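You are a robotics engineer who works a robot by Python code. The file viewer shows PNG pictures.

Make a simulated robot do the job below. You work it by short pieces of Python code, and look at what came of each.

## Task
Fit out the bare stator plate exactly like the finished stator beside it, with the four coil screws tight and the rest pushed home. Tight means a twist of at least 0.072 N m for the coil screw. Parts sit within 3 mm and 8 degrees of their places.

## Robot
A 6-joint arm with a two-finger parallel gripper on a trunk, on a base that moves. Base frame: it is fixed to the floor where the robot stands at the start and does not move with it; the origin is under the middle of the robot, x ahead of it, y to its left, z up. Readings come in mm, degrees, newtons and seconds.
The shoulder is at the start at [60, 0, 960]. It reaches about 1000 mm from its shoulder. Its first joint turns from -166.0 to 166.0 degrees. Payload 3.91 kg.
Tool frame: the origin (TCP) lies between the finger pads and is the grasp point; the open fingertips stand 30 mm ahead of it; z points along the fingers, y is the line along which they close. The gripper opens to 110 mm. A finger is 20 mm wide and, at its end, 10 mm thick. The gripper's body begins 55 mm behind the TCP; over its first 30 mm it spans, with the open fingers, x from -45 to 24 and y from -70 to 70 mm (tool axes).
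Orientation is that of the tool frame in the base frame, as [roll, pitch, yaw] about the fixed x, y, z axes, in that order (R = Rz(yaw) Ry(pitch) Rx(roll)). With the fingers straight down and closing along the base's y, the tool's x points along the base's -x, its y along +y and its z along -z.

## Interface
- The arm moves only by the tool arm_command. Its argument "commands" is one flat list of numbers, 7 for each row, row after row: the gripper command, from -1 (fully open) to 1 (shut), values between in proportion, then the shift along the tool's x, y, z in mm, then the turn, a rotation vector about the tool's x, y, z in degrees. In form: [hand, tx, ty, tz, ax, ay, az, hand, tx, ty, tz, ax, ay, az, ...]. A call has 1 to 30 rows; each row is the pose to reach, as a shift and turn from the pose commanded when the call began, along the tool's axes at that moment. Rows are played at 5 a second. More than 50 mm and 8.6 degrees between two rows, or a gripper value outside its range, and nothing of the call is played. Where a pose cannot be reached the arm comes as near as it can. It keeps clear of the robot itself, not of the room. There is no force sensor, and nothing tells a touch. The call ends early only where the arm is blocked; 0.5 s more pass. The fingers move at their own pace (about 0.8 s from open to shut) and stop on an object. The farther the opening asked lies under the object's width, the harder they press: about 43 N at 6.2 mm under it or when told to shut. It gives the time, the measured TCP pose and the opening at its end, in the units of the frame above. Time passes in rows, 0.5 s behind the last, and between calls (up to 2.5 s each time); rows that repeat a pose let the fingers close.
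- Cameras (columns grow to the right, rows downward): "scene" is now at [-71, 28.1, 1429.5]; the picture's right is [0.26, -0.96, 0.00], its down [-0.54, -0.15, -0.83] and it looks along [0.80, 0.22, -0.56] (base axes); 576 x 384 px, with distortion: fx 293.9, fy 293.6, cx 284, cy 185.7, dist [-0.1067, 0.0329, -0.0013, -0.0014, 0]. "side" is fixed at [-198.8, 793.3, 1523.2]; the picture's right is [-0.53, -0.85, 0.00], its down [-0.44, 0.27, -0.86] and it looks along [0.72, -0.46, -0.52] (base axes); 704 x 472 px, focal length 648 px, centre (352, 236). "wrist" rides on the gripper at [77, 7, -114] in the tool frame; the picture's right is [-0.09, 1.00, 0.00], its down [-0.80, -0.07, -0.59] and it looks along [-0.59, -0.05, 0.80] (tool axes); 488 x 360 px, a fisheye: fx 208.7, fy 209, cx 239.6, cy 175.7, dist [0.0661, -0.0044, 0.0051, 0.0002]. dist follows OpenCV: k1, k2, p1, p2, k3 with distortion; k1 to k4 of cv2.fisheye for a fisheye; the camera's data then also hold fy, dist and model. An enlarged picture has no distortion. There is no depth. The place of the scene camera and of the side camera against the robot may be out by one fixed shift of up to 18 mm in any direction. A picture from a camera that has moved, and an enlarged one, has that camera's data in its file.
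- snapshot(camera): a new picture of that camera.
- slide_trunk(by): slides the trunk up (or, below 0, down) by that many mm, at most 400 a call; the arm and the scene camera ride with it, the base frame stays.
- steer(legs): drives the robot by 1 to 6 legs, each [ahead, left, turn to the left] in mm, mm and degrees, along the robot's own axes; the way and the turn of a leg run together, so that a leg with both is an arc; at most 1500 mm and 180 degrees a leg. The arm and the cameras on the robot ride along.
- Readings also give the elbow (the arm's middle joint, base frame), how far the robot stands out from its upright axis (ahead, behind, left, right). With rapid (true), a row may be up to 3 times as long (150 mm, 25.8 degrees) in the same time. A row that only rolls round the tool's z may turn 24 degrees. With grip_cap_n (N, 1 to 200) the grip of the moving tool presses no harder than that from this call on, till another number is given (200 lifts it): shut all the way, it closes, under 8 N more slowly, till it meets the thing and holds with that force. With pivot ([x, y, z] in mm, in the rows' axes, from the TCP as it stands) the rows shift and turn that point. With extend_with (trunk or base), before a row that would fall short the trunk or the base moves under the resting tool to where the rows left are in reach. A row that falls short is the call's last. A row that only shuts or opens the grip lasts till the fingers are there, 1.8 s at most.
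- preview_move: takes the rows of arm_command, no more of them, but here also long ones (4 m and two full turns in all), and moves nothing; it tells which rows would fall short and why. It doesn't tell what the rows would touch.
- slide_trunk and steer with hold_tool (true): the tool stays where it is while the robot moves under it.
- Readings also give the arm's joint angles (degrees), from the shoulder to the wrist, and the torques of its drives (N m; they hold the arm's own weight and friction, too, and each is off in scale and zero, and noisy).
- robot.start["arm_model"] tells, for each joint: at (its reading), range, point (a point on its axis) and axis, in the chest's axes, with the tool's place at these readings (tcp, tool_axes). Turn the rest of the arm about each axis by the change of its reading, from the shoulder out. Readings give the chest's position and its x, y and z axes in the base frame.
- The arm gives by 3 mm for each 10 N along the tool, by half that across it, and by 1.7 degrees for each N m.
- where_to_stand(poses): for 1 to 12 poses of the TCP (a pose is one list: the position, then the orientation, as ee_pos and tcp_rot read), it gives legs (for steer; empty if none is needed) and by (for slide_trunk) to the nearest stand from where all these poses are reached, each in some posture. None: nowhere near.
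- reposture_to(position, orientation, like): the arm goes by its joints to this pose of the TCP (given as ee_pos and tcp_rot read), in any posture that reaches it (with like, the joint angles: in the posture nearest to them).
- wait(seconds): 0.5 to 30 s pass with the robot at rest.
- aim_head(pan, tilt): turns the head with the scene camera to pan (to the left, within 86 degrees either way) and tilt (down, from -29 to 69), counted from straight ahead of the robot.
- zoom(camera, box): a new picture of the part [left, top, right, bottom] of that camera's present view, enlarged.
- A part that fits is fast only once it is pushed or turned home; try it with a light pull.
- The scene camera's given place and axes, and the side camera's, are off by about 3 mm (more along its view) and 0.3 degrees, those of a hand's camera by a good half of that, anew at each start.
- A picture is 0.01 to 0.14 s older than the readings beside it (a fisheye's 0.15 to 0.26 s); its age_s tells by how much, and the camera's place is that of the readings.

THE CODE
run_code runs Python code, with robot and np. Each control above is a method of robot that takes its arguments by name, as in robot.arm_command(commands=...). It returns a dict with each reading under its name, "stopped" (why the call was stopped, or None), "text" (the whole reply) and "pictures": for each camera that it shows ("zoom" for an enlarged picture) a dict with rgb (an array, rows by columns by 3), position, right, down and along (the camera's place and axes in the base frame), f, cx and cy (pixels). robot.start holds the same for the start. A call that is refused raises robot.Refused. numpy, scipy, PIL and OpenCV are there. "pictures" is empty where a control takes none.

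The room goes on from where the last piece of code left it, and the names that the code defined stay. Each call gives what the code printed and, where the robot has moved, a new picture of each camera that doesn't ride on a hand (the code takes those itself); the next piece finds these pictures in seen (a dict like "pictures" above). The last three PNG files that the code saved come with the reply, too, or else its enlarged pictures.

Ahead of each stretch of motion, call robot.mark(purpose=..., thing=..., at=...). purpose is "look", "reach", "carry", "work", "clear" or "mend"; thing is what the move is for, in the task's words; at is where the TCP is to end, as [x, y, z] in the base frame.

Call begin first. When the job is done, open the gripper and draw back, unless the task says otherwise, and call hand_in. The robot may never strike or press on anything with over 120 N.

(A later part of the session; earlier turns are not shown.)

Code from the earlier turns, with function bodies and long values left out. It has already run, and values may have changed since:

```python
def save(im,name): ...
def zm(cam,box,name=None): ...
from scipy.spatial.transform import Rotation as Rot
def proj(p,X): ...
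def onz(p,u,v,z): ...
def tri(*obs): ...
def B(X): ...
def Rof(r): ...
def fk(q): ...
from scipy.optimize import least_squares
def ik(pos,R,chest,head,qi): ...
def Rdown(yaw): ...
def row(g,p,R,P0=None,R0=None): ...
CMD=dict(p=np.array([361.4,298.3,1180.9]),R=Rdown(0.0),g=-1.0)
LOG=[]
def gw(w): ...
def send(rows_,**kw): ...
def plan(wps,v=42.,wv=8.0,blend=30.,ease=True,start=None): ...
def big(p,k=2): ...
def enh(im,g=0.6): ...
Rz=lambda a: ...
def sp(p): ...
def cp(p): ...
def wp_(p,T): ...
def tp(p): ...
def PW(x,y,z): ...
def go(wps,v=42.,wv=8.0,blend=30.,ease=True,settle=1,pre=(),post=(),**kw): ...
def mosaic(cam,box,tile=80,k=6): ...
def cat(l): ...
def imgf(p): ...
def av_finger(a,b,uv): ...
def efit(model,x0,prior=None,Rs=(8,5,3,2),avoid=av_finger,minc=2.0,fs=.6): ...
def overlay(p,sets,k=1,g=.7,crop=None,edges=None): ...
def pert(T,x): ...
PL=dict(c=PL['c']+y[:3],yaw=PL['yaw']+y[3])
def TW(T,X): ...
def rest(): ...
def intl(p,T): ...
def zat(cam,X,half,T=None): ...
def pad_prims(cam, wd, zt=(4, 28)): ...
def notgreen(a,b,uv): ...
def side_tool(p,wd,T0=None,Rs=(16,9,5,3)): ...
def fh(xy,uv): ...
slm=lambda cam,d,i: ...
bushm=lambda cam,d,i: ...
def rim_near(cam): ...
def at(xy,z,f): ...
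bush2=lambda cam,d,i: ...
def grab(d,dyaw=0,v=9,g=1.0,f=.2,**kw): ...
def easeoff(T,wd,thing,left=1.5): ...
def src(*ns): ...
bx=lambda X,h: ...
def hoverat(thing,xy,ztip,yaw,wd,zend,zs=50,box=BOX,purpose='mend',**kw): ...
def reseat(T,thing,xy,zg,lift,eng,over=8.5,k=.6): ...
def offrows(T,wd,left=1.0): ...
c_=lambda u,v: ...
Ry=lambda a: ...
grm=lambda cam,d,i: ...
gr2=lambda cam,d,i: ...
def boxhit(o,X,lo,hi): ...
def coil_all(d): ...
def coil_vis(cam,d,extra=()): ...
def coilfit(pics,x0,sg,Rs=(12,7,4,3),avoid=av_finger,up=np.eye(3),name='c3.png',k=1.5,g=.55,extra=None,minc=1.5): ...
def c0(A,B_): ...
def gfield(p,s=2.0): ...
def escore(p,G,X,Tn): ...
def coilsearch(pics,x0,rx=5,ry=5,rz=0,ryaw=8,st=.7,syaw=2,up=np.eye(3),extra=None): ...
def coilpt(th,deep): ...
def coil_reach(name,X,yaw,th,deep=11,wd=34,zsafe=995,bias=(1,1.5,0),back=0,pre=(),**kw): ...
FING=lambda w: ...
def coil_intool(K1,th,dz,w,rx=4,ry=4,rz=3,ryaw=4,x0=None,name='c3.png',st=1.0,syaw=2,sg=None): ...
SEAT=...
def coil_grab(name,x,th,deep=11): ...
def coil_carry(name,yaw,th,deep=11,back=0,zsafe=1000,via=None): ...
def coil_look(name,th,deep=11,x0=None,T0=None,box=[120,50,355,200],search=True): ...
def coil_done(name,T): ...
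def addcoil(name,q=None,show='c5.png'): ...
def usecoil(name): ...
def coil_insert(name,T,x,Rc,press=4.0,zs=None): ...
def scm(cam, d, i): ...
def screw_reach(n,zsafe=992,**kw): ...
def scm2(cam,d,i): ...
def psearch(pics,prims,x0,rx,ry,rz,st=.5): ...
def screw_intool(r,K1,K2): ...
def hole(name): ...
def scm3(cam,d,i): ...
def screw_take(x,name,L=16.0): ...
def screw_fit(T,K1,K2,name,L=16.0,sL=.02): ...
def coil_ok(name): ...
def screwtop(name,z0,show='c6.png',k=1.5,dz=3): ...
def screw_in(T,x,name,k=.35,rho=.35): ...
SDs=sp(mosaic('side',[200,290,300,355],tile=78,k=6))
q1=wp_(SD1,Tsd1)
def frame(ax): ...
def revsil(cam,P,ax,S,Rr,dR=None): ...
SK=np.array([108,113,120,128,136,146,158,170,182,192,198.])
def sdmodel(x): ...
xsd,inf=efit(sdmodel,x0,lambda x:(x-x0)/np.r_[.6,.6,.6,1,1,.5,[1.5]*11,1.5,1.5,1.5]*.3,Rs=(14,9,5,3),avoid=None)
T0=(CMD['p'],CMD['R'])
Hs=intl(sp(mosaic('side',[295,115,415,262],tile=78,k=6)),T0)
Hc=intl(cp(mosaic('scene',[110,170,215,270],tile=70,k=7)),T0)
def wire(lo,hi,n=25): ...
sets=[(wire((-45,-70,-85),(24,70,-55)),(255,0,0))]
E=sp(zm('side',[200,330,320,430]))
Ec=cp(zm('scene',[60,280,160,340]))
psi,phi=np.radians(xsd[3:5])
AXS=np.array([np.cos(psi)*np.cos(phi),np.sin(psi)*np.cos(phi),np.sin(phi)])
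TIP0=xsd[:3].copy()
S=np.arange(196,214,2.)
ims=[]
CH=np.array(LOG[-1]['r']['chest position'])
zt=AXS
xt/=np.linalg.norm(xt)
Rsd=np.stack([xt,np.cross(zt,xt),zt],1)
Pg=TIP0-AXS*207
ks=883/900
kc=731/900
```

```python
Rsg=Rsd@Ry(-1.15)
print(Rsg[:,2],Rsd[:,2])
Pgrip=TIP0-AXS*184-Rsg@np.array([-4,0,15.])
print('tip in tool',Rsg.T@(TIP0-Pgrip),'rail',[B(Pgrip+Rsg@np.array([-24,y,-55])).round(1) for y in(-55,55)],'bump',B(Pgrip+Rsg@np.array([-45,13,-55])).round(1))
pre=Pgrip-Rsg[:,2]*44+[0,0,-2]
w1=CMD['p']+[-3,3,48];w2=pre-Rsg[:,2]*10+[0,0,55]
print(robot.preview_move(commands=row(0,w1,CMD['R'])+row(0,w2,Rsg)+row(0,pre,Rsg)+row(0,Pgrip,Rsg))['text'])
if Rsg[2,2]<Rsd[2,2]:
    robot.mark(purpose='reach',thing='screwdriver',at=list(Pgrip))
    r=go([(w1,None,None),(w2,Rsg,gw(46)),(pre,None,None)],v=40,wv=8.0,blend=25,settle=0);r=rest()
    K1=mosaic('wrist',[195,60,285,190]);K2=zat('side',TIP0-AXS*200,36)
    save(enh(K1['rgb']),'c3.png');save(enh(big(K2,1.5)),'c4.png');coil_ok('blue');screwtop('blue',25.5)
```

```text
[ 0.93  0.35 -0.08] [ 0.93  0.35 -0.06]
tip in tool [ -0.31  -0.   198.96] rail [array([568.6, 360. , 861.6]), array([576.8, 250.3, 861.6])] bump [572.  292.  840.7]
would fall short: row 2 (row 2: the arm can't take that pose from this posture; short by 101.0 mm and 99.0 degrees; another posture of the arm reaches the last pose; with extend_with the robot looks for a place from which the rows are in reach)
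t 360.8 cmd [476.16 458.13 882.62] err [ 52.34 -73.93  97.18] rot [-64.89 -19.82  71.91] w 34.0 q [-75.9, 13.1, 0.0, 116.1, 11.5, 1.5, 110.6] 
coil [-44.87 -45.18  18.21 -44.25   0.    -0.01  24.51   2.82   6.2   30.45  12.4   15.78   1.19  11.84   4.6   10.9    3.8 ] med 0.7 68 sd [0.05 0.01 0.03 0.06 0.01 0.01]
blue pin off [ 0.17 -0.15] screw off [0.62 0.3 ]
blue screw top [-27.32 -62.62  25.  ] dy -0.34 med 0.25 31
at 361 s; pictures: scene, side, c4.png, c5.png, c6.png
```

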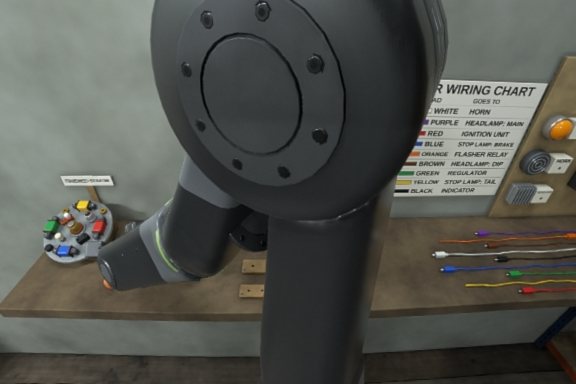

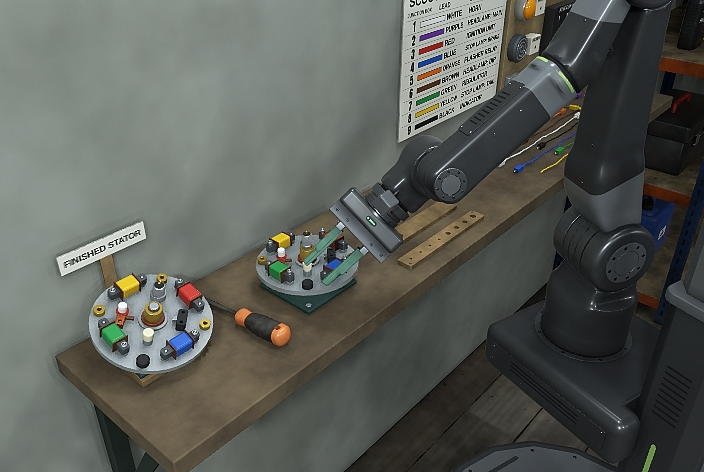

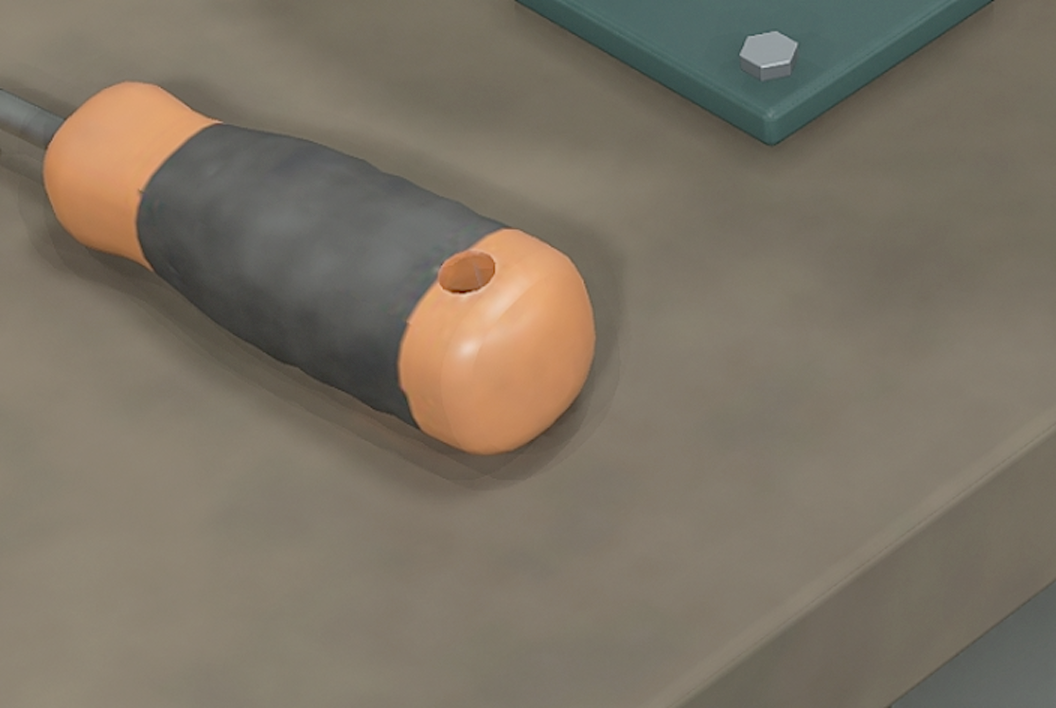

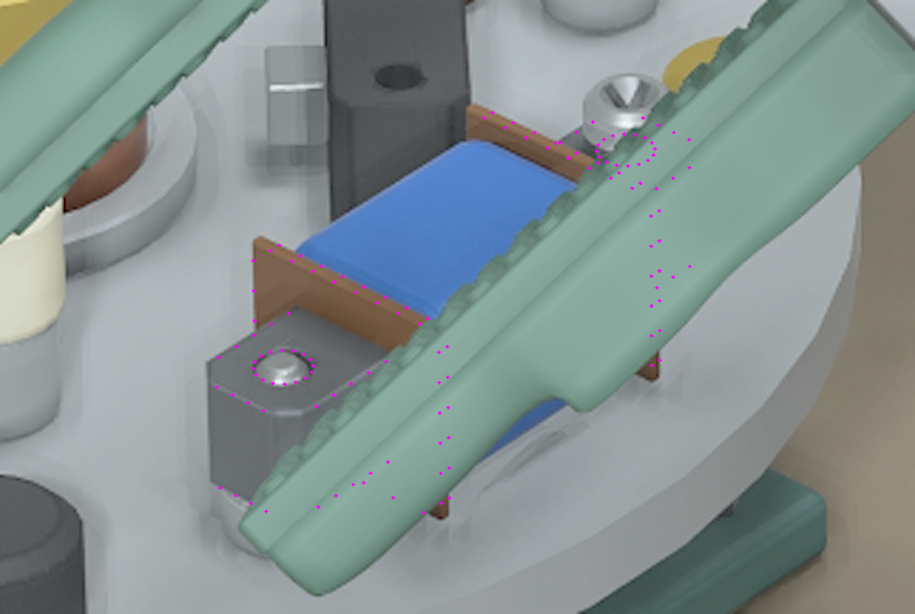

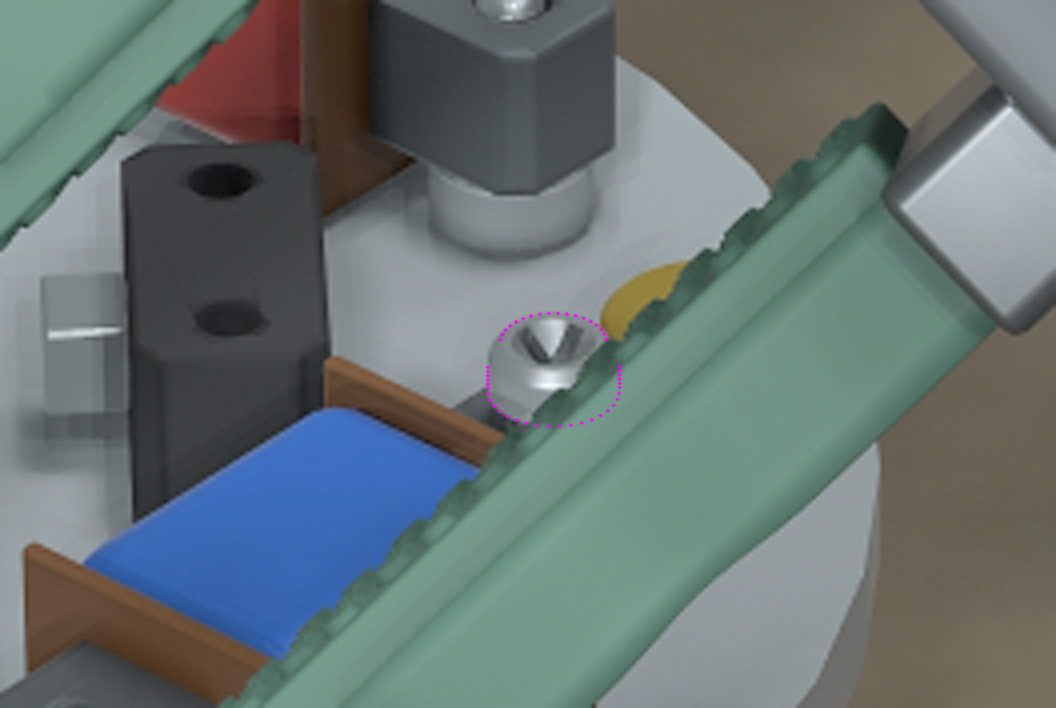

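```python
print(LOG[-1]['r']['text'][:600])
rr=LOG[-1]['rest'];qn=np.array(rr['joint angles']);print(qn,rr['ee_pos'],rr['tcp_rot'])
HP=np.array([(sx*10,sy*y,30) for sx in(1,-1) for sy in(1,-1) for y in (33,)]+[(sx*24,sy*55,z) for sx in(1,-1) for sy in(1,-1) for z in(-55,-95)]+[(-45,13,-75),(-45,-13,-75),(98,-9,-119),(94,26,-118),(75,7,-100)],float)
def fkw(q):
    p,R,_=fk(q);Rc=Rz(.2);return CH+Rc@p,Rc@R
def clear_(q):
    p,R=fkw(q);X=HP@R.T+p;Bn=np.array([B(x) for x in X]);d=np.hypot(*(X[:,:2]-PL['c'][:2]).T)
    over=(X[:,2]-859.3)[Bn[:,0]>565];pl=(X[:,2]-945)[d<97]
    return p.round(0),None if not len(over) else over.min().round(0),None if not len(pl) else pl.min().round(0)
w2=pre-Rsg[:,2]*10+[0,0,55];qg,e=ik(w2,Rsg,CH,.2,[-100,50,0,110,-100,84,-12]);print(qg,e)
for t in np.linspace(0,1,11): print(round(t,1),clear_(qn+(qg-qn)*t))
Pn=mosaic('side',[250,215,366,303],tile=78,k=6);save(Pn['rgb'],'c7.png')
s=zm('scene',[30,190,230,320]);save(enh(big(s,1.5)),'c8.png')
```

```text
clock: 360.8
ee_pos: [528.5, 384.2, 979.8]
tcp_rot: [135.5, -23.9, 143.7]
gripper_width: 34.0
joint angles: [-75.9, 13.1, 0.0, 116.1, 11.5, 1.5, 110.6]
joint torques: [-1.03, -9.35, -0.5, -6.59, -0.64, -0.78, 0.13]
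elbow: [370.9, 14.9, 1391.8]
out of reach, approached as far as the arm can: row 13 (row 13: the arm can't take that pose from this posture; short by 8.0 mm and 8.0 degrees)
joints allow a turn about the tool's z of: [70.0, -310.0]
trunk travel left (down, up): [-375.0, 165.0]
robot x, y, heading: [299.1, -29.9, 0.2]
stands out: [280.0, 280.0, 454.0, 280.0]
chest position: [298.2, -
[-75.9  13.1   0.  116.1  11.6   1.5 110.6] [528.5, 384.2, 979.9] [135.5, -23.9, 143.7]
[-100.     47.49    0.    112.35  -98.16   82.12  -20.06] 2.0444253893521893e-13
0.0 (array([526., 386., 980.]), np.float64(76.0), np.float64(33.0))
0.1 (array([509., 382., 946.]), np.float64(42.0), np.float64(64.0))
0.2 (array([499., 373., 917.]), np.float64(15.0), None)
0.3 (array([498., 362., 895.]), np.float64(-0.0), None)
0.4 (array([504., 354., 882.]), np.float64(-14.0), np.float64(-83.0))
0.5 (array([513., 352., 878.]), np.float64(-23.0), np.float64(-80.0))
0.6 (array([521., 358., 883.]), np.float64(-22.0), np.float64(-67.0))
0.7 (array([523., 374., 893.]), np.float64(-10.0), np.float64(-55.0))
0.8 (array([517., 397., 908.]), np.float64(11.0), np.float64(-61.0))
0.9 (array([499., 426., 924.]), np.float64(38.0), None)
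1.0 (array([467., 455., 938.]), np.float64(67.0), None)
at 361 s; pictures: c7.png, c8.png
```

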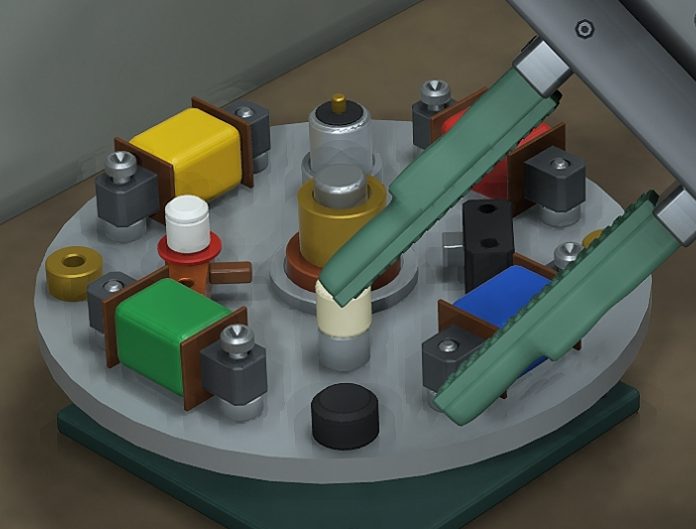

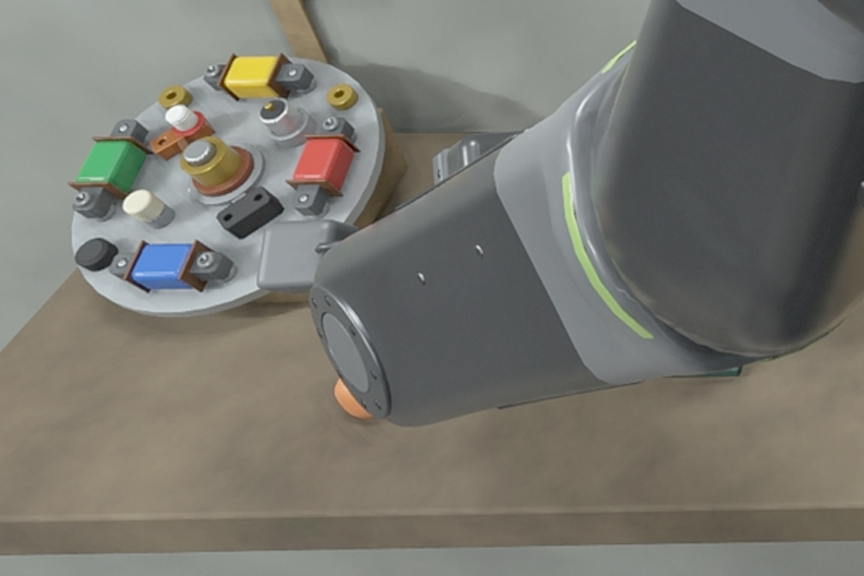

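```python
for back,up in ((10,140),(10,180),(40,160),(70,140),(70,180),(110,140)):
    w=pre-Rsg[:,2]*back+[0,0,up];qg,e=ik(w,Rsg,CH,.2,[-100,40,0,110,-100,84,-20])
    cs=[clear_(qn+(qg-qn)*t) for t in np.linspace(0,1,21)]
    print(back,up,qg.round(0),round(e,2),'minz',min(c[0][2] for c in cs),'bench',min([c[1] for c in cs if c[1] is not None]),'plate',min([c[2] for c in cs if c[2] is not None]))
```

```text
10 140 [-100.   36.    0.  111.  -96.   81.  -32.] 0.0 minz 914.0 bench 15.0 plate -52.0
10 180 [-101.   32.    0.  110.  -95.   80.  -39.] 0.0 minz 930.0 bench 33.0 plate -35.0
40 160 [-105.   34.    0.  111.  -92.   83.  -36.] 0.0 minz 920.0 bench 26.0 plate -25.0
70 140 [-110.   35.    0.  112.  -88.   86.  -33.] 0.0 minz 910.0 bench 20.0 plate 33.0
70 180 [-110.   31.    0.  110.  -88.   86.  -39.] 0.0 minz 926.0 bench 32.0 plate 33.0
110 140 [-116.   35.    0.  111.  -83.   89.  -33.] 0.0 minz 909.0 bench 25.0 plate 33.0
at 361 s; pictures: none, as the robot has not moved
```

```python
print(robot.preview_move(commands=[0,0,0,0,0,0,0])['text'])
CMD['p']=np.array(rr['ee_pos'],float);CMD['R']=Rof(rr['tcp_rot'])
qg,e=ik(pre,Rsg,CH,.2,[-100,50,0,110,-100,84,-12])
P0=CMD['p'].copy();C1=np.array([470,400,1015.]);C2=pre-Rsg[:,2]*35+[0,0,115];off0=P0-fkw(qn)[0];dR0=Rot.from_matrix(CMD['R']@fkw(qn)[1].T).as_rotvec()
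def path(t,qi):
    P=(1-t)**3*P0+3*t*(1-t)**2*C1+3*t*t*(1-t)*C2+t**3*pre
    s=min(t/.85,1);f6=1-(1-s)**1.8;f5=s*s*(3-2*s)*.7+.3*s**1.5
    w=np.array([qn[4]+(qg[4]-qn[4])*f5,qn[5]+(qg[5]-qn[5])*f6,qn[6]+(qg[6]-qn[6])*f5])
    mk=lambda v:np.r_[v[0],v[1],0,v[2],w]
    v=least_squares(lambda v:fkw(mk(v))[0]+off0*(1-t)-P,qi[[0,1,3]]).x;q=mk(v)
    return P,Rot.from_rotvec(dR0*(1-t)).as_matrix()@fkw(q)[1],q
q=qn;PS=[]
for t in np.linspace(0,1,201): P,R,q=path(t,q);PS.append((P,R,q))
L=np.r_[0,np.cumsum([max(np.linalg.norm(b[0]-a[0])/30,np.degrees(Rot.from_matrix(a[1].T@b[1]).magnitude())/7.9,np.abs(b[2]-a[2]).max()/14) for a,b in zip(PS,PS[1:])])]
n=int(np.ceil(L[-1]))+1;wts=np.ones(n);wts[0]=.6;wts[-1]=.4;ss=np.cumsum(wts)/wts.sum()*L[-1]
ids=[int(np.argmin(np.abs(L-s))) for s in ss];rows_=[(gw(46),PS[i][0],PS[i][1]) for i in ids]
for i in ids: print(PS[i][2].round(0),clear_(PS[i][2]))
pv=robot.preview_move(commands=sum([row(*a) for a in rows_],[]))['text'];print(n,pv)
```

```text
every row is in reach
[-76.  12.   0. 114.  11.   8. 110.] (array([520., 388., 984.]), np.float64(80.0), np.float64(102.0))
[-77.  12.   0. 111.   8.  16. 107.] (array([512., 390., 988.]), np.float64(84.0), np.float64(94.0))
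[-78.  12.   0. 109.   5.  22. 103.] (array([506., 393., 991.]), np.float64(87.0), np.float64(104.0))
[-79.  13.   0. 108.   2.  26. 100.] (array([502., 395., 993.]), np.float64(90.0), np.float64(112.0))
[-80.  13.   0. 106.  -1.  30.  97.] (array([498., 396., 994.]), np.float64(92.0), None)
[-81.  14.   0. 105.  -4.  33.  94.] (array([495., 398., 995.]), np.float64(94.0), None)
[-83.  15.   0. 104.  -7.  37.  90.] (array([492., 400., 996.]), np.float64(95.0), None)
[-84.  15.   0. 103. -10.  39.  87.] (array([489., 402., 996.]), np.float64(96.0), None)
[-85.  16.   0. 102. -13.  42.  83.] (array([487., 403., 997.]), np.float64(98.0), None)
[-87.  17.   0. 102. -16.  44.  80.] (array([485., 405., 997.]), np.float64(99.0), None)
[-88.  18.   0. 101. -20.  47.  76.] (array([483., 407., 997.]), np.float64(102.0), None)
[-90.  18.   0. 101. -23.  49.  73.] (array([481., 408., 997.]), np.float64(104.0), None)
[-91.  19.   0. 100. -26.  51.  69.] (array([479., 410., 997.]), np.float64(104.0), None)
[-93.  21.   0. 100. -30.  54.  65.] (array([477., 412., 996.]), np.float64(109.0), None)
[-94.  21.   0. 100. -32.  55.  62.] (array([475., 413., 996.]), np.float64(106.0), None)
[-95.  23.   0. 100. -36.  57.  58.] (array([474., 415., 995.]), np.float64(102.0), None)
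[-96.  23.   0. 100. -39.  59.  55.] (array([473., 416., 994.]), np.float64(99.0), None)
[-97.  25.   0. 101. -42.  61.  51.] (array([471., 418., 993.]), np.float64(96.0), None)
[-98.  26.   0. 101. -46.  63.  47.] (array([470., 420., 992.]), np.float64(92.0), None)
[-99.  27.   0. 101. -49.  64.  44.] (array([469., 421., 991.]), np.float64(90.0), None)
[-100.   28.    0.  102.  -52.   66.   40.] (array([467., 423., 989.]), np.float64(86.0), None)
[-101.   30.    0.  103.  -56.   68.   36.] (array([466., 425., 988.]), np.float64(84.0), None)
[-102.   31.    0.  103.  -59.   69.   33.] (array([465., 426., 986.]), np.float64(82.0), None)
[-102.   32.    0.  104.  -62.   70.   29.] (array([465., 428., 984.]), np.float64(80.0), None)
[-103.   34.    0.  105.  -66.   72.   26.] (array([464., 429., 982.]), np.float64(78.0), None)
[-103.   35.    0.  106.  -69.   73.   22.] (array([463., 431., 979.]), np.float64(76.0), None)
[-103.   36.    0.  107.  -72.   74.   18.] (array([463., 433., 977.]), np.float64(75.0), None)
[-103.   38.    0.  108.  -76.   76.   14.] (array([462., 435., 973.]), np.float64(74.0), None)
[-103.   39.    0.  109.  -79.   77.   10.] (array([462., 437., 970.]), np.float64(73.0), None)
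[-103.   41.    0.  110.  -83.   78.    6.] (array([461., 439., 966.]), np.float64(73.0), None)
[-103.   42.    0.  111.  -86.   79.    3.] (array([461., 441., 961.]), np.float64(71.0), None)
[-102.   44.    0.  112.  -90.   81.   -2.] (array([462., 443., 956.]), np.float64(70.0), None)
[-102.   45.    0.  113.  -94.   82.   -6.] (array([462., 445., 948.]), np.float64(67.0), None)
[-101.   47.    0.  113.  -98.   82.  -10.] (array([463., 448., 939.]), np.float64(62.0), None)
[-100.   50.    0.  114. -101.   83.  -13.] (array([466., 452., 922.]), np.float64(49.0), None)
[ -99.   54.    0.  112. -101.   83.  -13.] (array([473., 457., 895.]), np.float64(22.0), None)
[ -98.   55.    0.  111. -101.   83.  -13.] (array([476., 458., 883.]), np.float64(11.0), None)
Traceback (most recent call last):
  File "code178", line 18, in <module>
    pv=robot.preview_move(commands=sum([row(*a) for a in rows_],[]))['text'];print(n,pv)
       ~~~~~~~~~~~~~~~~~~^^^^^^^^^^^^^^^^^^^^^^^^^^^^^^^^^^^^^^^^^^^
Refused: commands must be a list of 7 to 210 entries
at 361 s; pictures: scene, side
```

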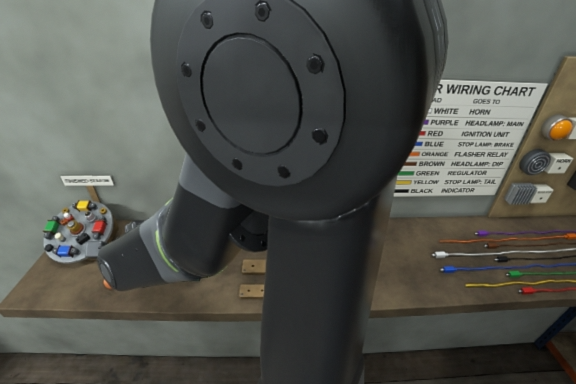

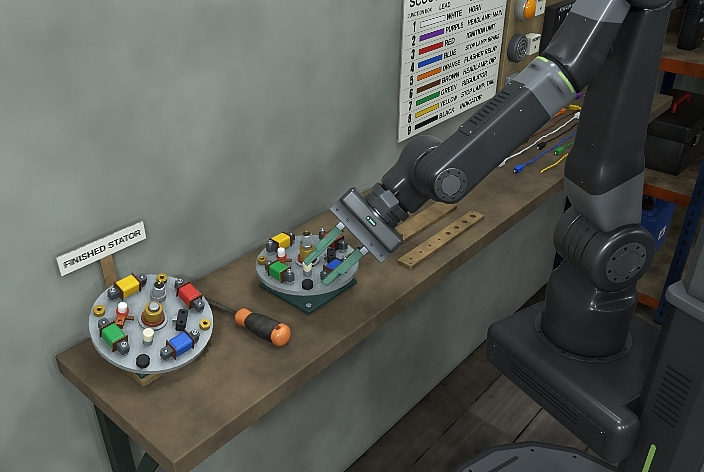

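```python
L=np.r_[0,np.cumsum([max(np.linalg.norm(b[0]-a[0])/20,np.degrees(Rot.from_matrix(a[1].T@b[1]).magnitude())/13.5) for a,b in zip(PS,PS[1:])])]
n=int(np.ceil(L[-1]))+2;wts=np.ones(n);wts[0]=.45;wts[1]=.8;wts[-1]=.3;wts[-2]=.7;ss=np.cumsum(wts)/wts.sum()*L[-1]
ids=[int(np.argmin(np.abs(L-s))) for s in ss];rows_=[(gw(46),PS[i][0],PS[i][1]) for i in ids];rows_[-1]=(gw(46),pre,Rsg)
pv=robot.preview_move(commands=sum([row(*a) for a in rows_],[]))['text'];print(n,pv)
if pv.startswith('every row'):
    robot.mark(purpose='reach',thing='screwdriver',at=list(Pgrip))
    r=send(rows_,rapid=True);r=rest()
    K1=mosaic('wrist',[195,60,285,190]);K2=zat('side',TIP0-AXS*200,36)
    coil_ok('blue');screwtop('blue',25.5);save(enh(K1['rgb']),'c3.png');save(enh(big(K2,1.5)),'c4.png')
```

```text
25 would fall short: row 15, 16, 17, 18, 19, 20, 21, 22, 23, 24, 25 (row 15: joint 6 at its end (1 is at the shoulder); short by 4.0 mm and 195.0 degrees; another posture of the arm reaches the last pose; with extend_with the robot looks for a place from which the rows are in reach)
at 361 s; pictures: scene, side
```

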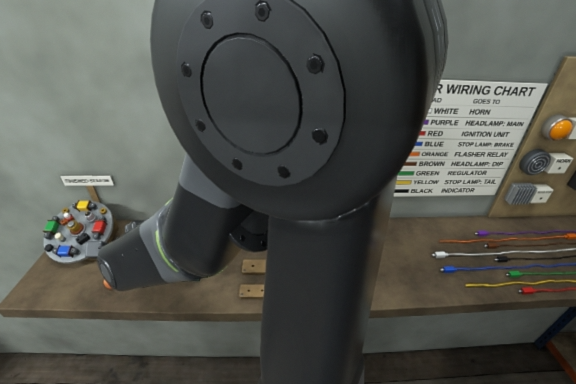

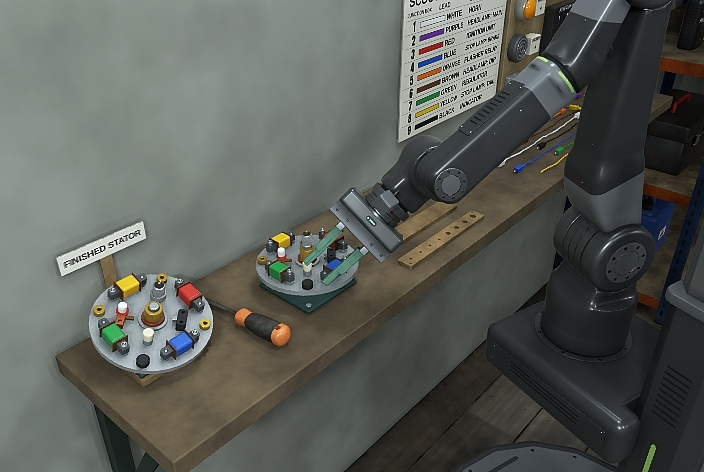

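```python
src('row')
def cmds_of(rows_):
    out=[];pv_=np.zeros(3)
    for g,p,R in rows_:
        c=list(row(g,p,R));v=np.array(c[4:7]);m=np.linalg.norm(v)
        if m>1e-6:
            v=min([v*(1+k*360/m) for k in(-1,0,1)],key=lambda w:np.linalg.norm(w-pv_))
        pv_=v;out+=[float(a) for a in c[:4]]+[float(a) for a in v]
    return out
def send(rows_,**kw):
    r=robot.arm_command(commands=cmds_of(rows_),**kw)
    g,p,R=rows_[-1];CMD.update(p=np.array(p,float),R=np.array(R),g=g)
    e=np.array(r['ee_pos'])-CMD['p'];er=np.degrees(Rot.from_matrix(Rof(r['tcp_rot'])@CMD['R'].T).as_rotvec())
    LOG.append(dict(p=CMD['p'].copy(),R=CMD['R'].copy(),r={k:v for k,v in r.items() if k!='pictures'},e=e,er=er))
    if 'out of reach' in r['text'] and not r['stopped']: r['stopped']='fell short'
    print('t',r['clock'],'cmd',CMD['p'],'err',e,'rot',er,'w',r['gripper_width'],'q',r['joint angles'],'STOP '+str(r['stopped']) if r['stopped'] else '')
    if r['stopped']: print(r['text'])
    return r
def okay(rows_):
    for i in range(0,1):
        pv=robot.preview_move(commands=cmds_of(rows_[:30]))['text']
    if not pv.startswith('every row'): print(pv)
    return pv.startswith('every row')
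c=np.array(cmds_of(rows_)).reshape(-1,7);print(np.linalg.norm(np.diff(c[:,4:],axis=0),axis=1).round(1),np.linalg.norm(c[:,4:],axis=1).round(0))
if np.linalg.norm(np.diff(c[:,4:],axis=0),axis=1).max()<25.5 and okay(rows_):
    robot.mark(purpose='reach',thing='screwdriver',at=list(Pgrip))
    r=send(rows_,rapid=True);r=rest()
    K1=mosaic('wrist',[195,60,285,190]);K2=zat('side',TIP0-AXS*200,36)
    coil_ok('blue');screwtop('blue',25.5);save(enh(K1['rgb']),'c3.png');save(enh(big(K2,1.5)),'c4.png')
```

```text
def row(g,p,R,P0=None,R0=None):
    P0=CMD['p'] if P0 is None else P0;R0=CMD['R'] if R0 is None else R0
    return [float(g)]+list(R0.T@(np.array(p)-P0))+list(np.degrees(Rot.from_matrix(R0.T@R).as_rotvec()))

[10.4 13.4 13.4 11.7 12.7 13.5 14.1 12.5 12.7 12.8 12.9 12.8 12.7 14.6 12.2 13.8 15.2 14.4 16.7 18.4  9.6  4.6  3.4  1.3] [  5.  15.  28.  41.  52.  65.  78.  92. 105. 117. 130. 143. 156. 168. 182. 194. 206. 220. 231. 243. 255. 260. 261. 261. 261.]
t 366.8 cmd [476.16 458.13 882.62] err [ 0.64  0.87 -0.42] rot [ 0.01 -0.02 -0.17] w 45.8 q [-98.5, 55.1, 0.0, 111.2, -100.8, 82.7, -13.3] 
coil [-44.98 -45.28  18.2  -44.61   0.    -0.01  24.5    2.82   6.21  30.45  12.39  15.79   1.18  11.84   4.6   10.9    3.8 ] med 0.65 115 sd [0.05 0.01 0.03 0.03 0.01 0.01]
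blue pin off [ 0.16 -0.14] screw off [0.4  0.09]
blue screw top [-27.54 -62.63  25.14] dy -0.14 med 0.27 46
at 367 s; pictures: scene, side, c6.png, c3.png, c4.png
```

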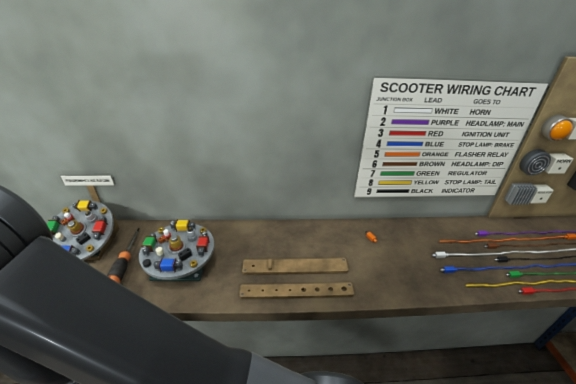

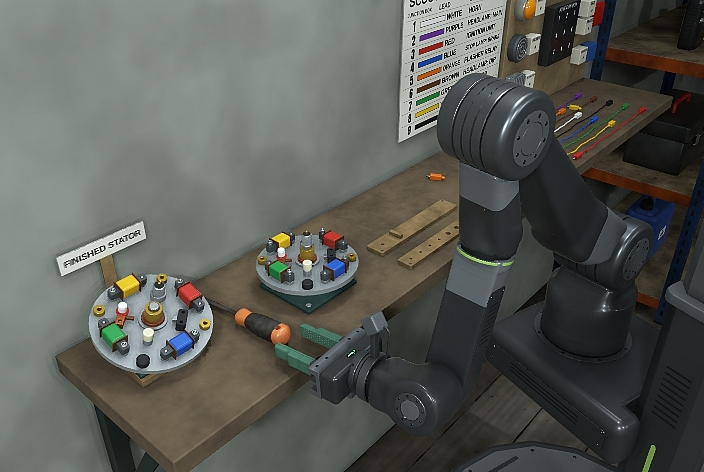

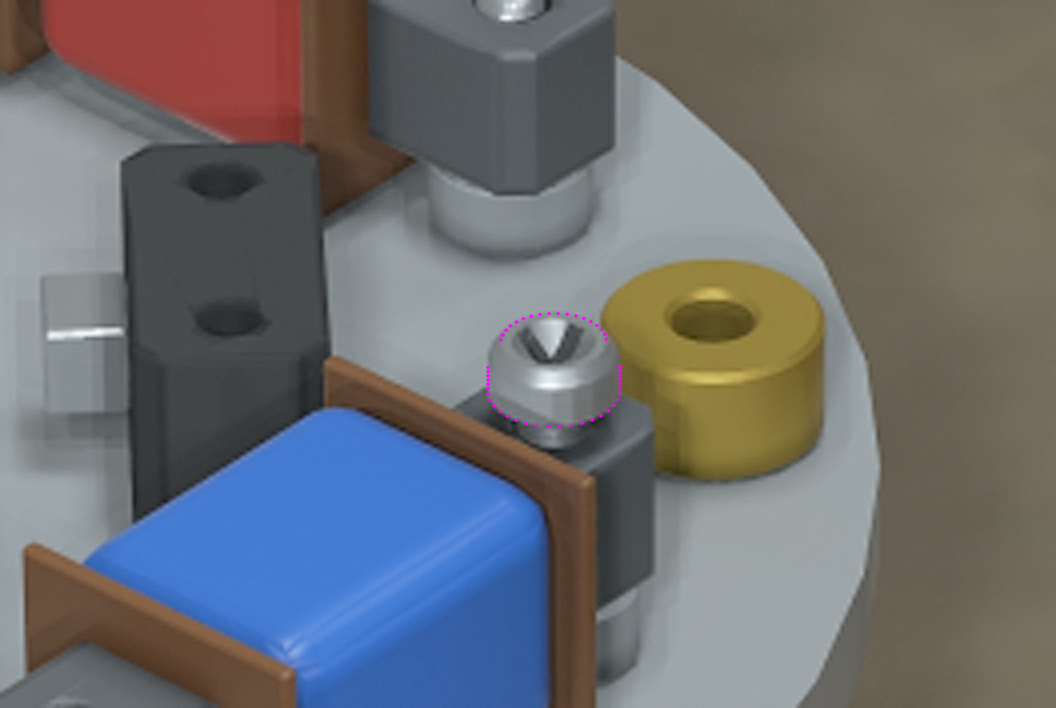

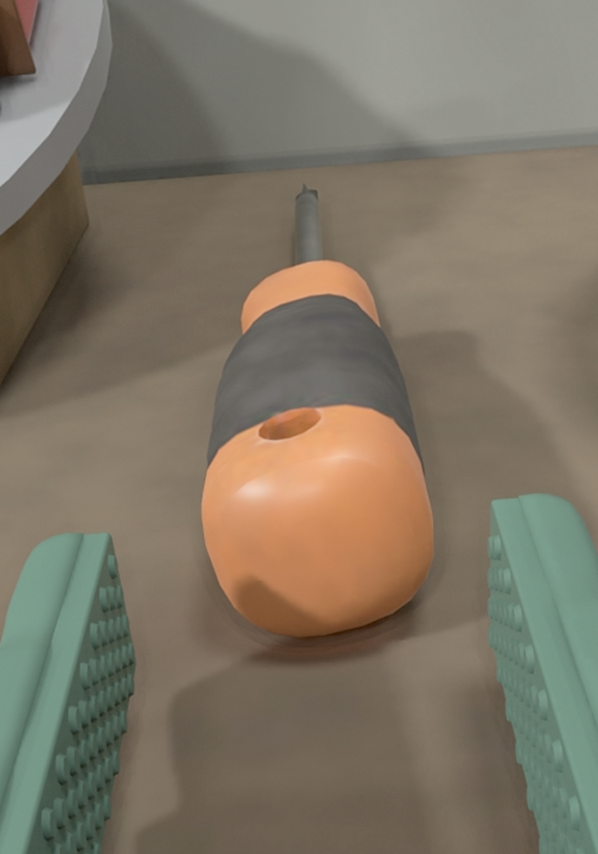

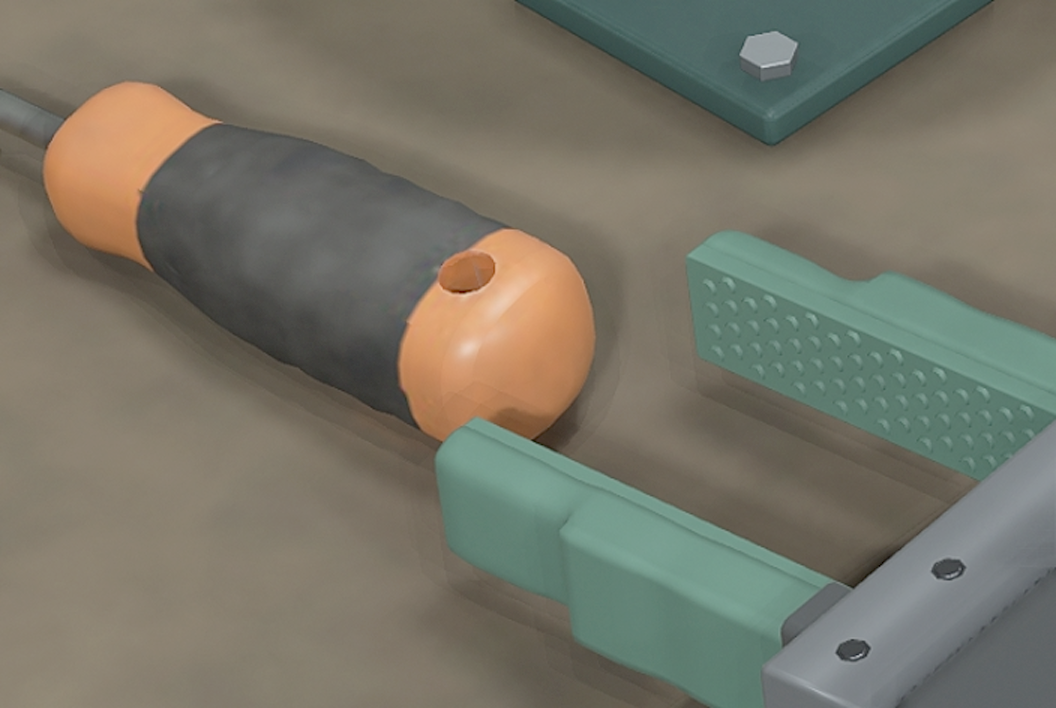

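```python
PROF=xsd[6:17].copy()
def sdprims(cam,tip,ax,shaft=(20,88),handle=(112,192),ns=12,nh=25,rs=3.03):
    S=np.linspace(*shaft,ns);o=[revsil(cam,tip,-ax,S,np.full(ns,rs))]
    if handle: S=np.linspace(*handle,nh);o.append(revsil(cam,tip,-ax,S,np.interp(S,SK,PROF)))
    return cat(o)
T0=((np.array(r['ee_pos'])+CMD['p'])/2,CMD['R']);imgf(K1);imgf(K2)
Xp,Tp_=pad_prims(intl(sp(K2),T0)['position'],r['gripper_width'])
def m_(x):
    T=pert(T0,x);q=wp_(K1,T);X,Tn=sdprims(q['position'],TIP0,AXS,shaft=(20,62),handle=(140,192))
    return [(q,X,Tn,av_finger),(intl(sp(K2),T),Xp,Tp_,notgreen)]
x,inf=efit(m_,np.zeros(6),lambda x:x/np.array([2,2,2,.25,.25,.25])*.3,Rs=(14,8,5,3));T=pert(T0,x);print(x,inf['med'],inf['sd']*.3)
ims=[overlay(m[0],[(m[1],(255,0,255))]+([(np.array([TIP0]),(255,0,0))] if i==0 else []),k=800/m[0]['rgb'].shape[0])[:799] for i,m in enumerate(inf['M'])];save(np.hstack(ims),'c5.png')
print('hand minus cmd',T[0]-CMD['p'],'handle pt in tool',T[1].T@(TIP0-AXS*184-T[0]),'axis in tool',np.degrees(T[1].T@AXS))
```

```text
[-1.24  0.69 -0.46  0.17 -0.57 -0.01] 0.8334690155224653 [0.05 0.03 0.04 0.05 0.05 0.01]
hand minus cmd [-0.97  1.07 -0.58] handle pt in tool [-2.01  1.33 59.3 ] axis in tool [ 0.56 -0.01 57.29]
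at 367 s; pictures: c5.png
```

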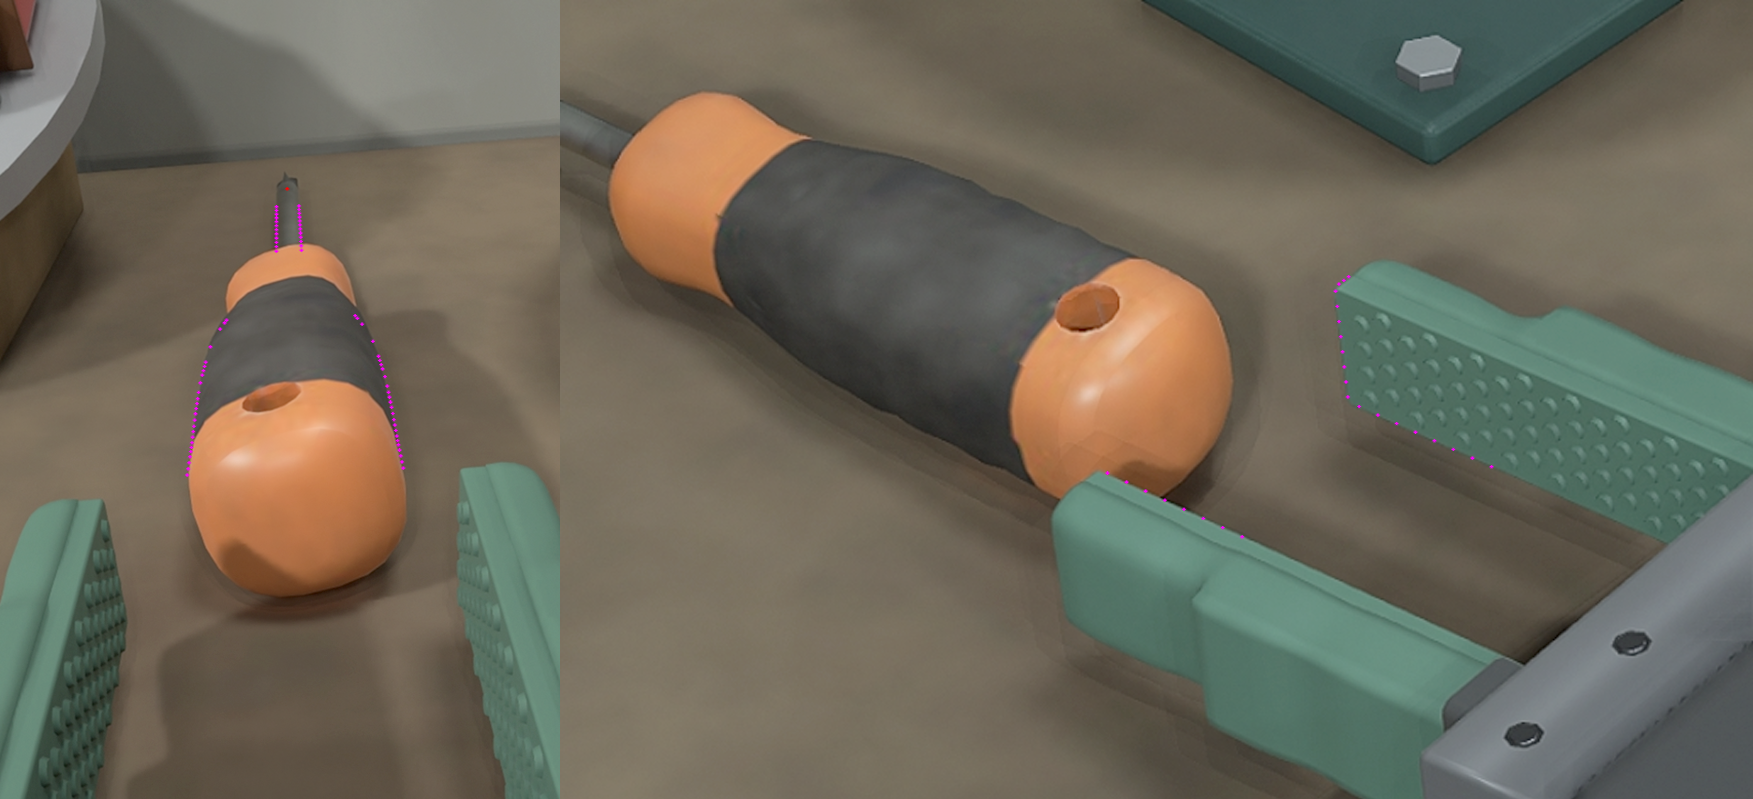

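```python
tg_=Pgrip-.7*(T[0]-CMD['p']);g0=CMD['g']
robot.mark(purpose='reach',thing='screwdriver',at=list(tg_))
mid=tg_-Rsg[:,2]*24
rows_=plan([(mid,None,None),(tg_,None,None)],v=13,blend=5)+[(1.,tg_,Rsg)]
if okay(rows_):
    r=send(rows_,grip_cap_n=200);print(r['joint torques'])
    if not r['stopped'] and 28<r['gripper_width']<35:
        Tgrip=(CMD['p'].copy(),CMD['R'].copy())
        robot.mark(purpose='carry',thing='screwdriver',at=list(PW(*SEAT['green'][1],230)))
        r=send([(1.,tg_+[0,0,z],Rsg) for z in (0,5,18,34,42)]);r=rest()
    K1=mosaic('wrist',[195,50,285,190]);K2=sp(mosaic('side',[180,250,330,360],tile=78,k=5))
    save(enh(K1['rgb']),'c3.png');save(enh(big(K2,1.5)),'c4.png')
```

```text
t 369.7 cmd [517.9  472.78 881.48] err [-0.5   0.72 -0.18] rot [-0.07 -0.26 -0.06] w 32.5 q [-91.9, 55.8, 0.0, 109.3, -107.0, 81.0, -14.3] 
[-1.0, -17.98, -0.37, -1.42, -0.06, 0.49, 0.04]
t 371.2 cmd [517.9  472.78 923.48] err [-0.4   1.02 -1.88] rot [-0.16  0.02 -0.06] w 32.5 q [-92.0, 50.1, 0.0, 110.0, -106.0, 79.4, -19.2]
at 372 s; pictures: scene, side, c3.png, c4.png
```

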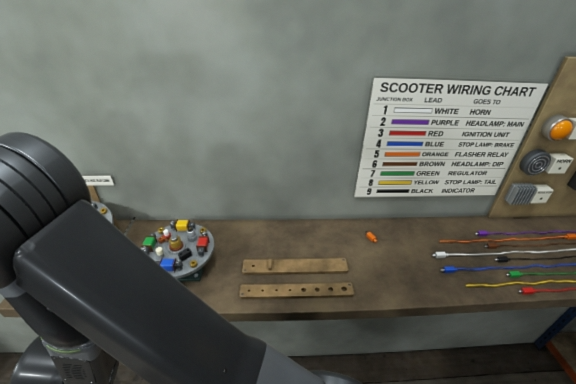

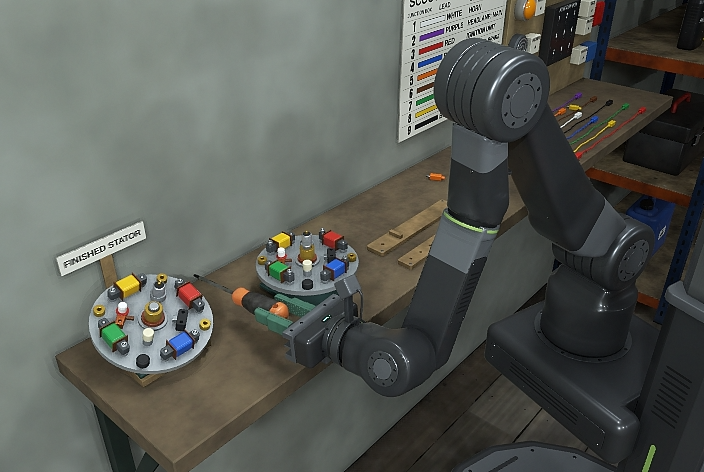

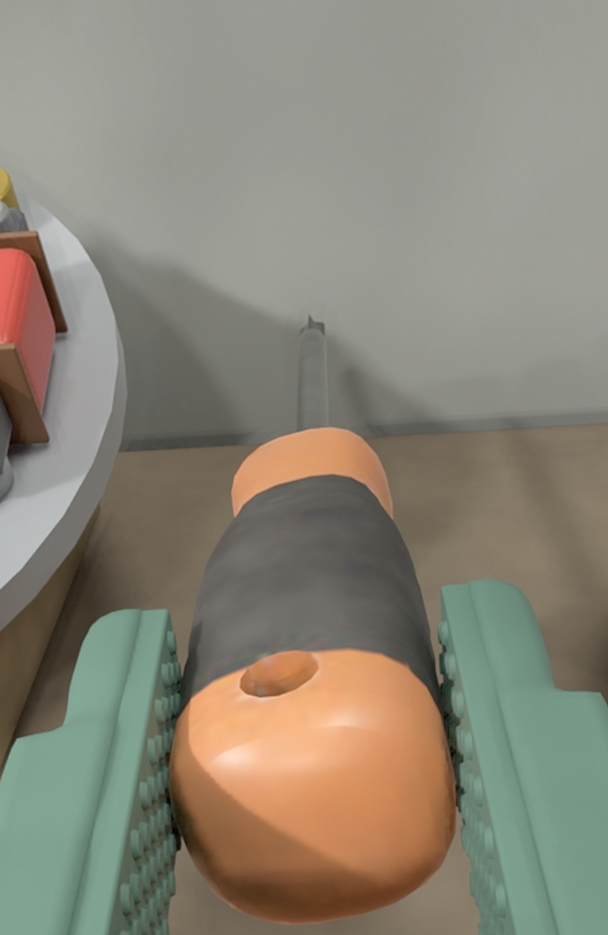

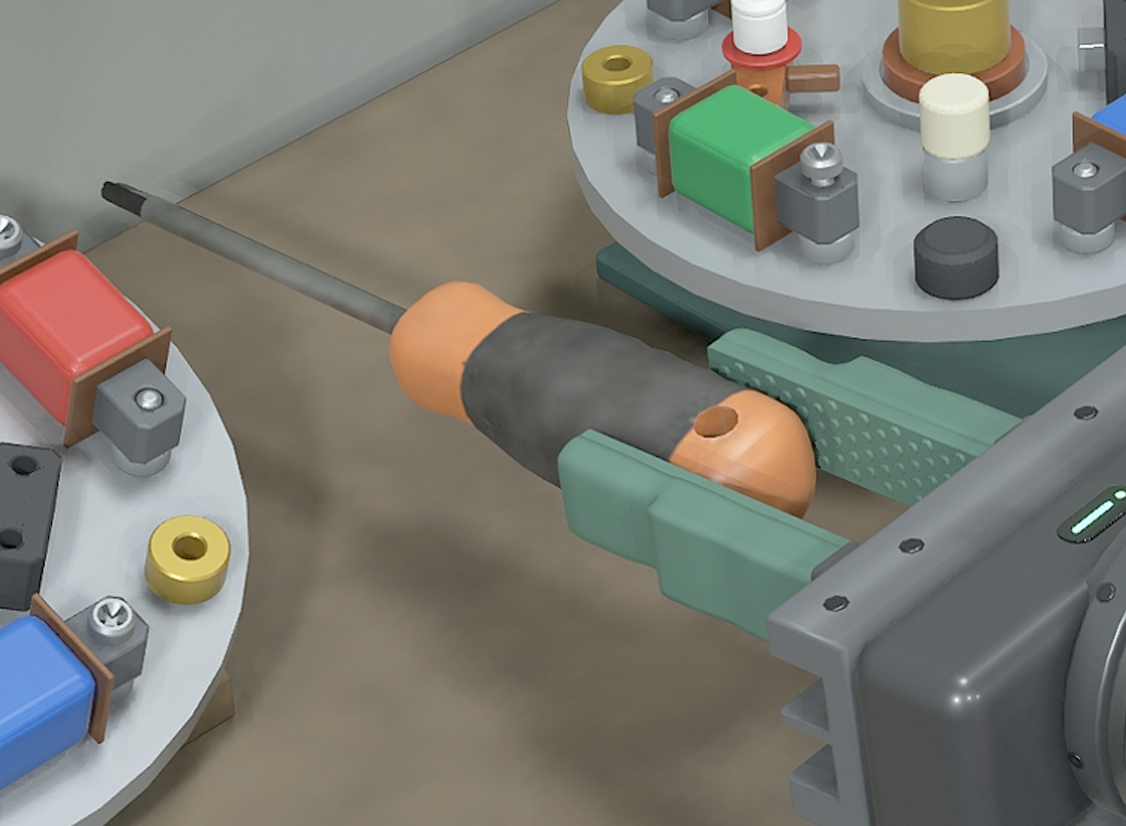

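```python
imgf(K1);imgf(K2)
T0=((np.array(r['ee_pos'])+CMD['p'])/2,CMD['R']);Th,Xp=side_tool(K2,r['gripper_width']+1,T0=T0)
def sdfit(pics,x0,sg,specs,Rs=(12,7,4,3),name='c5.png',H=800):
    for p in pics: imgf(p)
    def m_(x):
        ax=np.array([np.tan(np.radians(x[3])),np.tan(np.radians(x[4])),1]);ax/=np.linalg.norm(ax)
        return [(p,)+sdprims(p['position'],x[:3],ax,**s) for p,s in zip(pics,specs)]
    x0=np.array(x0,float);x,inf=efit(m_,x0,lambda x:(x-x0)/np.array(sg)*.3,Rs=Rs,minc=1.0);print('driver',x,'med',round(inf['med'],2),inf['n'],inf['sd']*.3)
    if name: save(np.hstack([overlay(m[0],[(m[1],(255,0,255)),(np.array([x[:3]]),(255,0,0))],k=H/m[0]['rgb'].shape[0])[:H-1] for m in inf['M']]),name)
    return x
xd=sdfit([tp(K1),intl(K2,Th)],[-.3,0,199,1,0],[4,4,.5,1.5,1.5],[dict(shaft=(18,60),handle=(150,180),nh=10),dict(shaft=(18,92),handle=(112,160),nh=15)])
Bs=intl(sp(zat('side',TW(Th,xd[:3]-[0,0,7]),7)),Th);u,v=proj(tp(robot.snapshot(camera='wrist')['pictures']['wrist']),xd[:3]);Bw=tp(zm('wrist',[int(u)-8,int(v)-8,int(u)+8,int(v)+8]))
pts=np.array([xd[:3]-[0,0,s] for s in (0,5,10,15)])
save(np.hstack([overlay(p,[(pts,(255,0,0))],k=700/p['rgb'].shape[0],g=.45)[:699] for p in (Bs,Bw)]),'c6.png')
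```

```text
side tool d [-0.04  1.04 -0.79] med 0.07 12
driver [ -0.33   1.41 199.72   1.1    0.58] med 0.3 91 [0.05 0.03 0.16 0.03 0.01]
at 372 s; pictures: c5.png, c6.png
```

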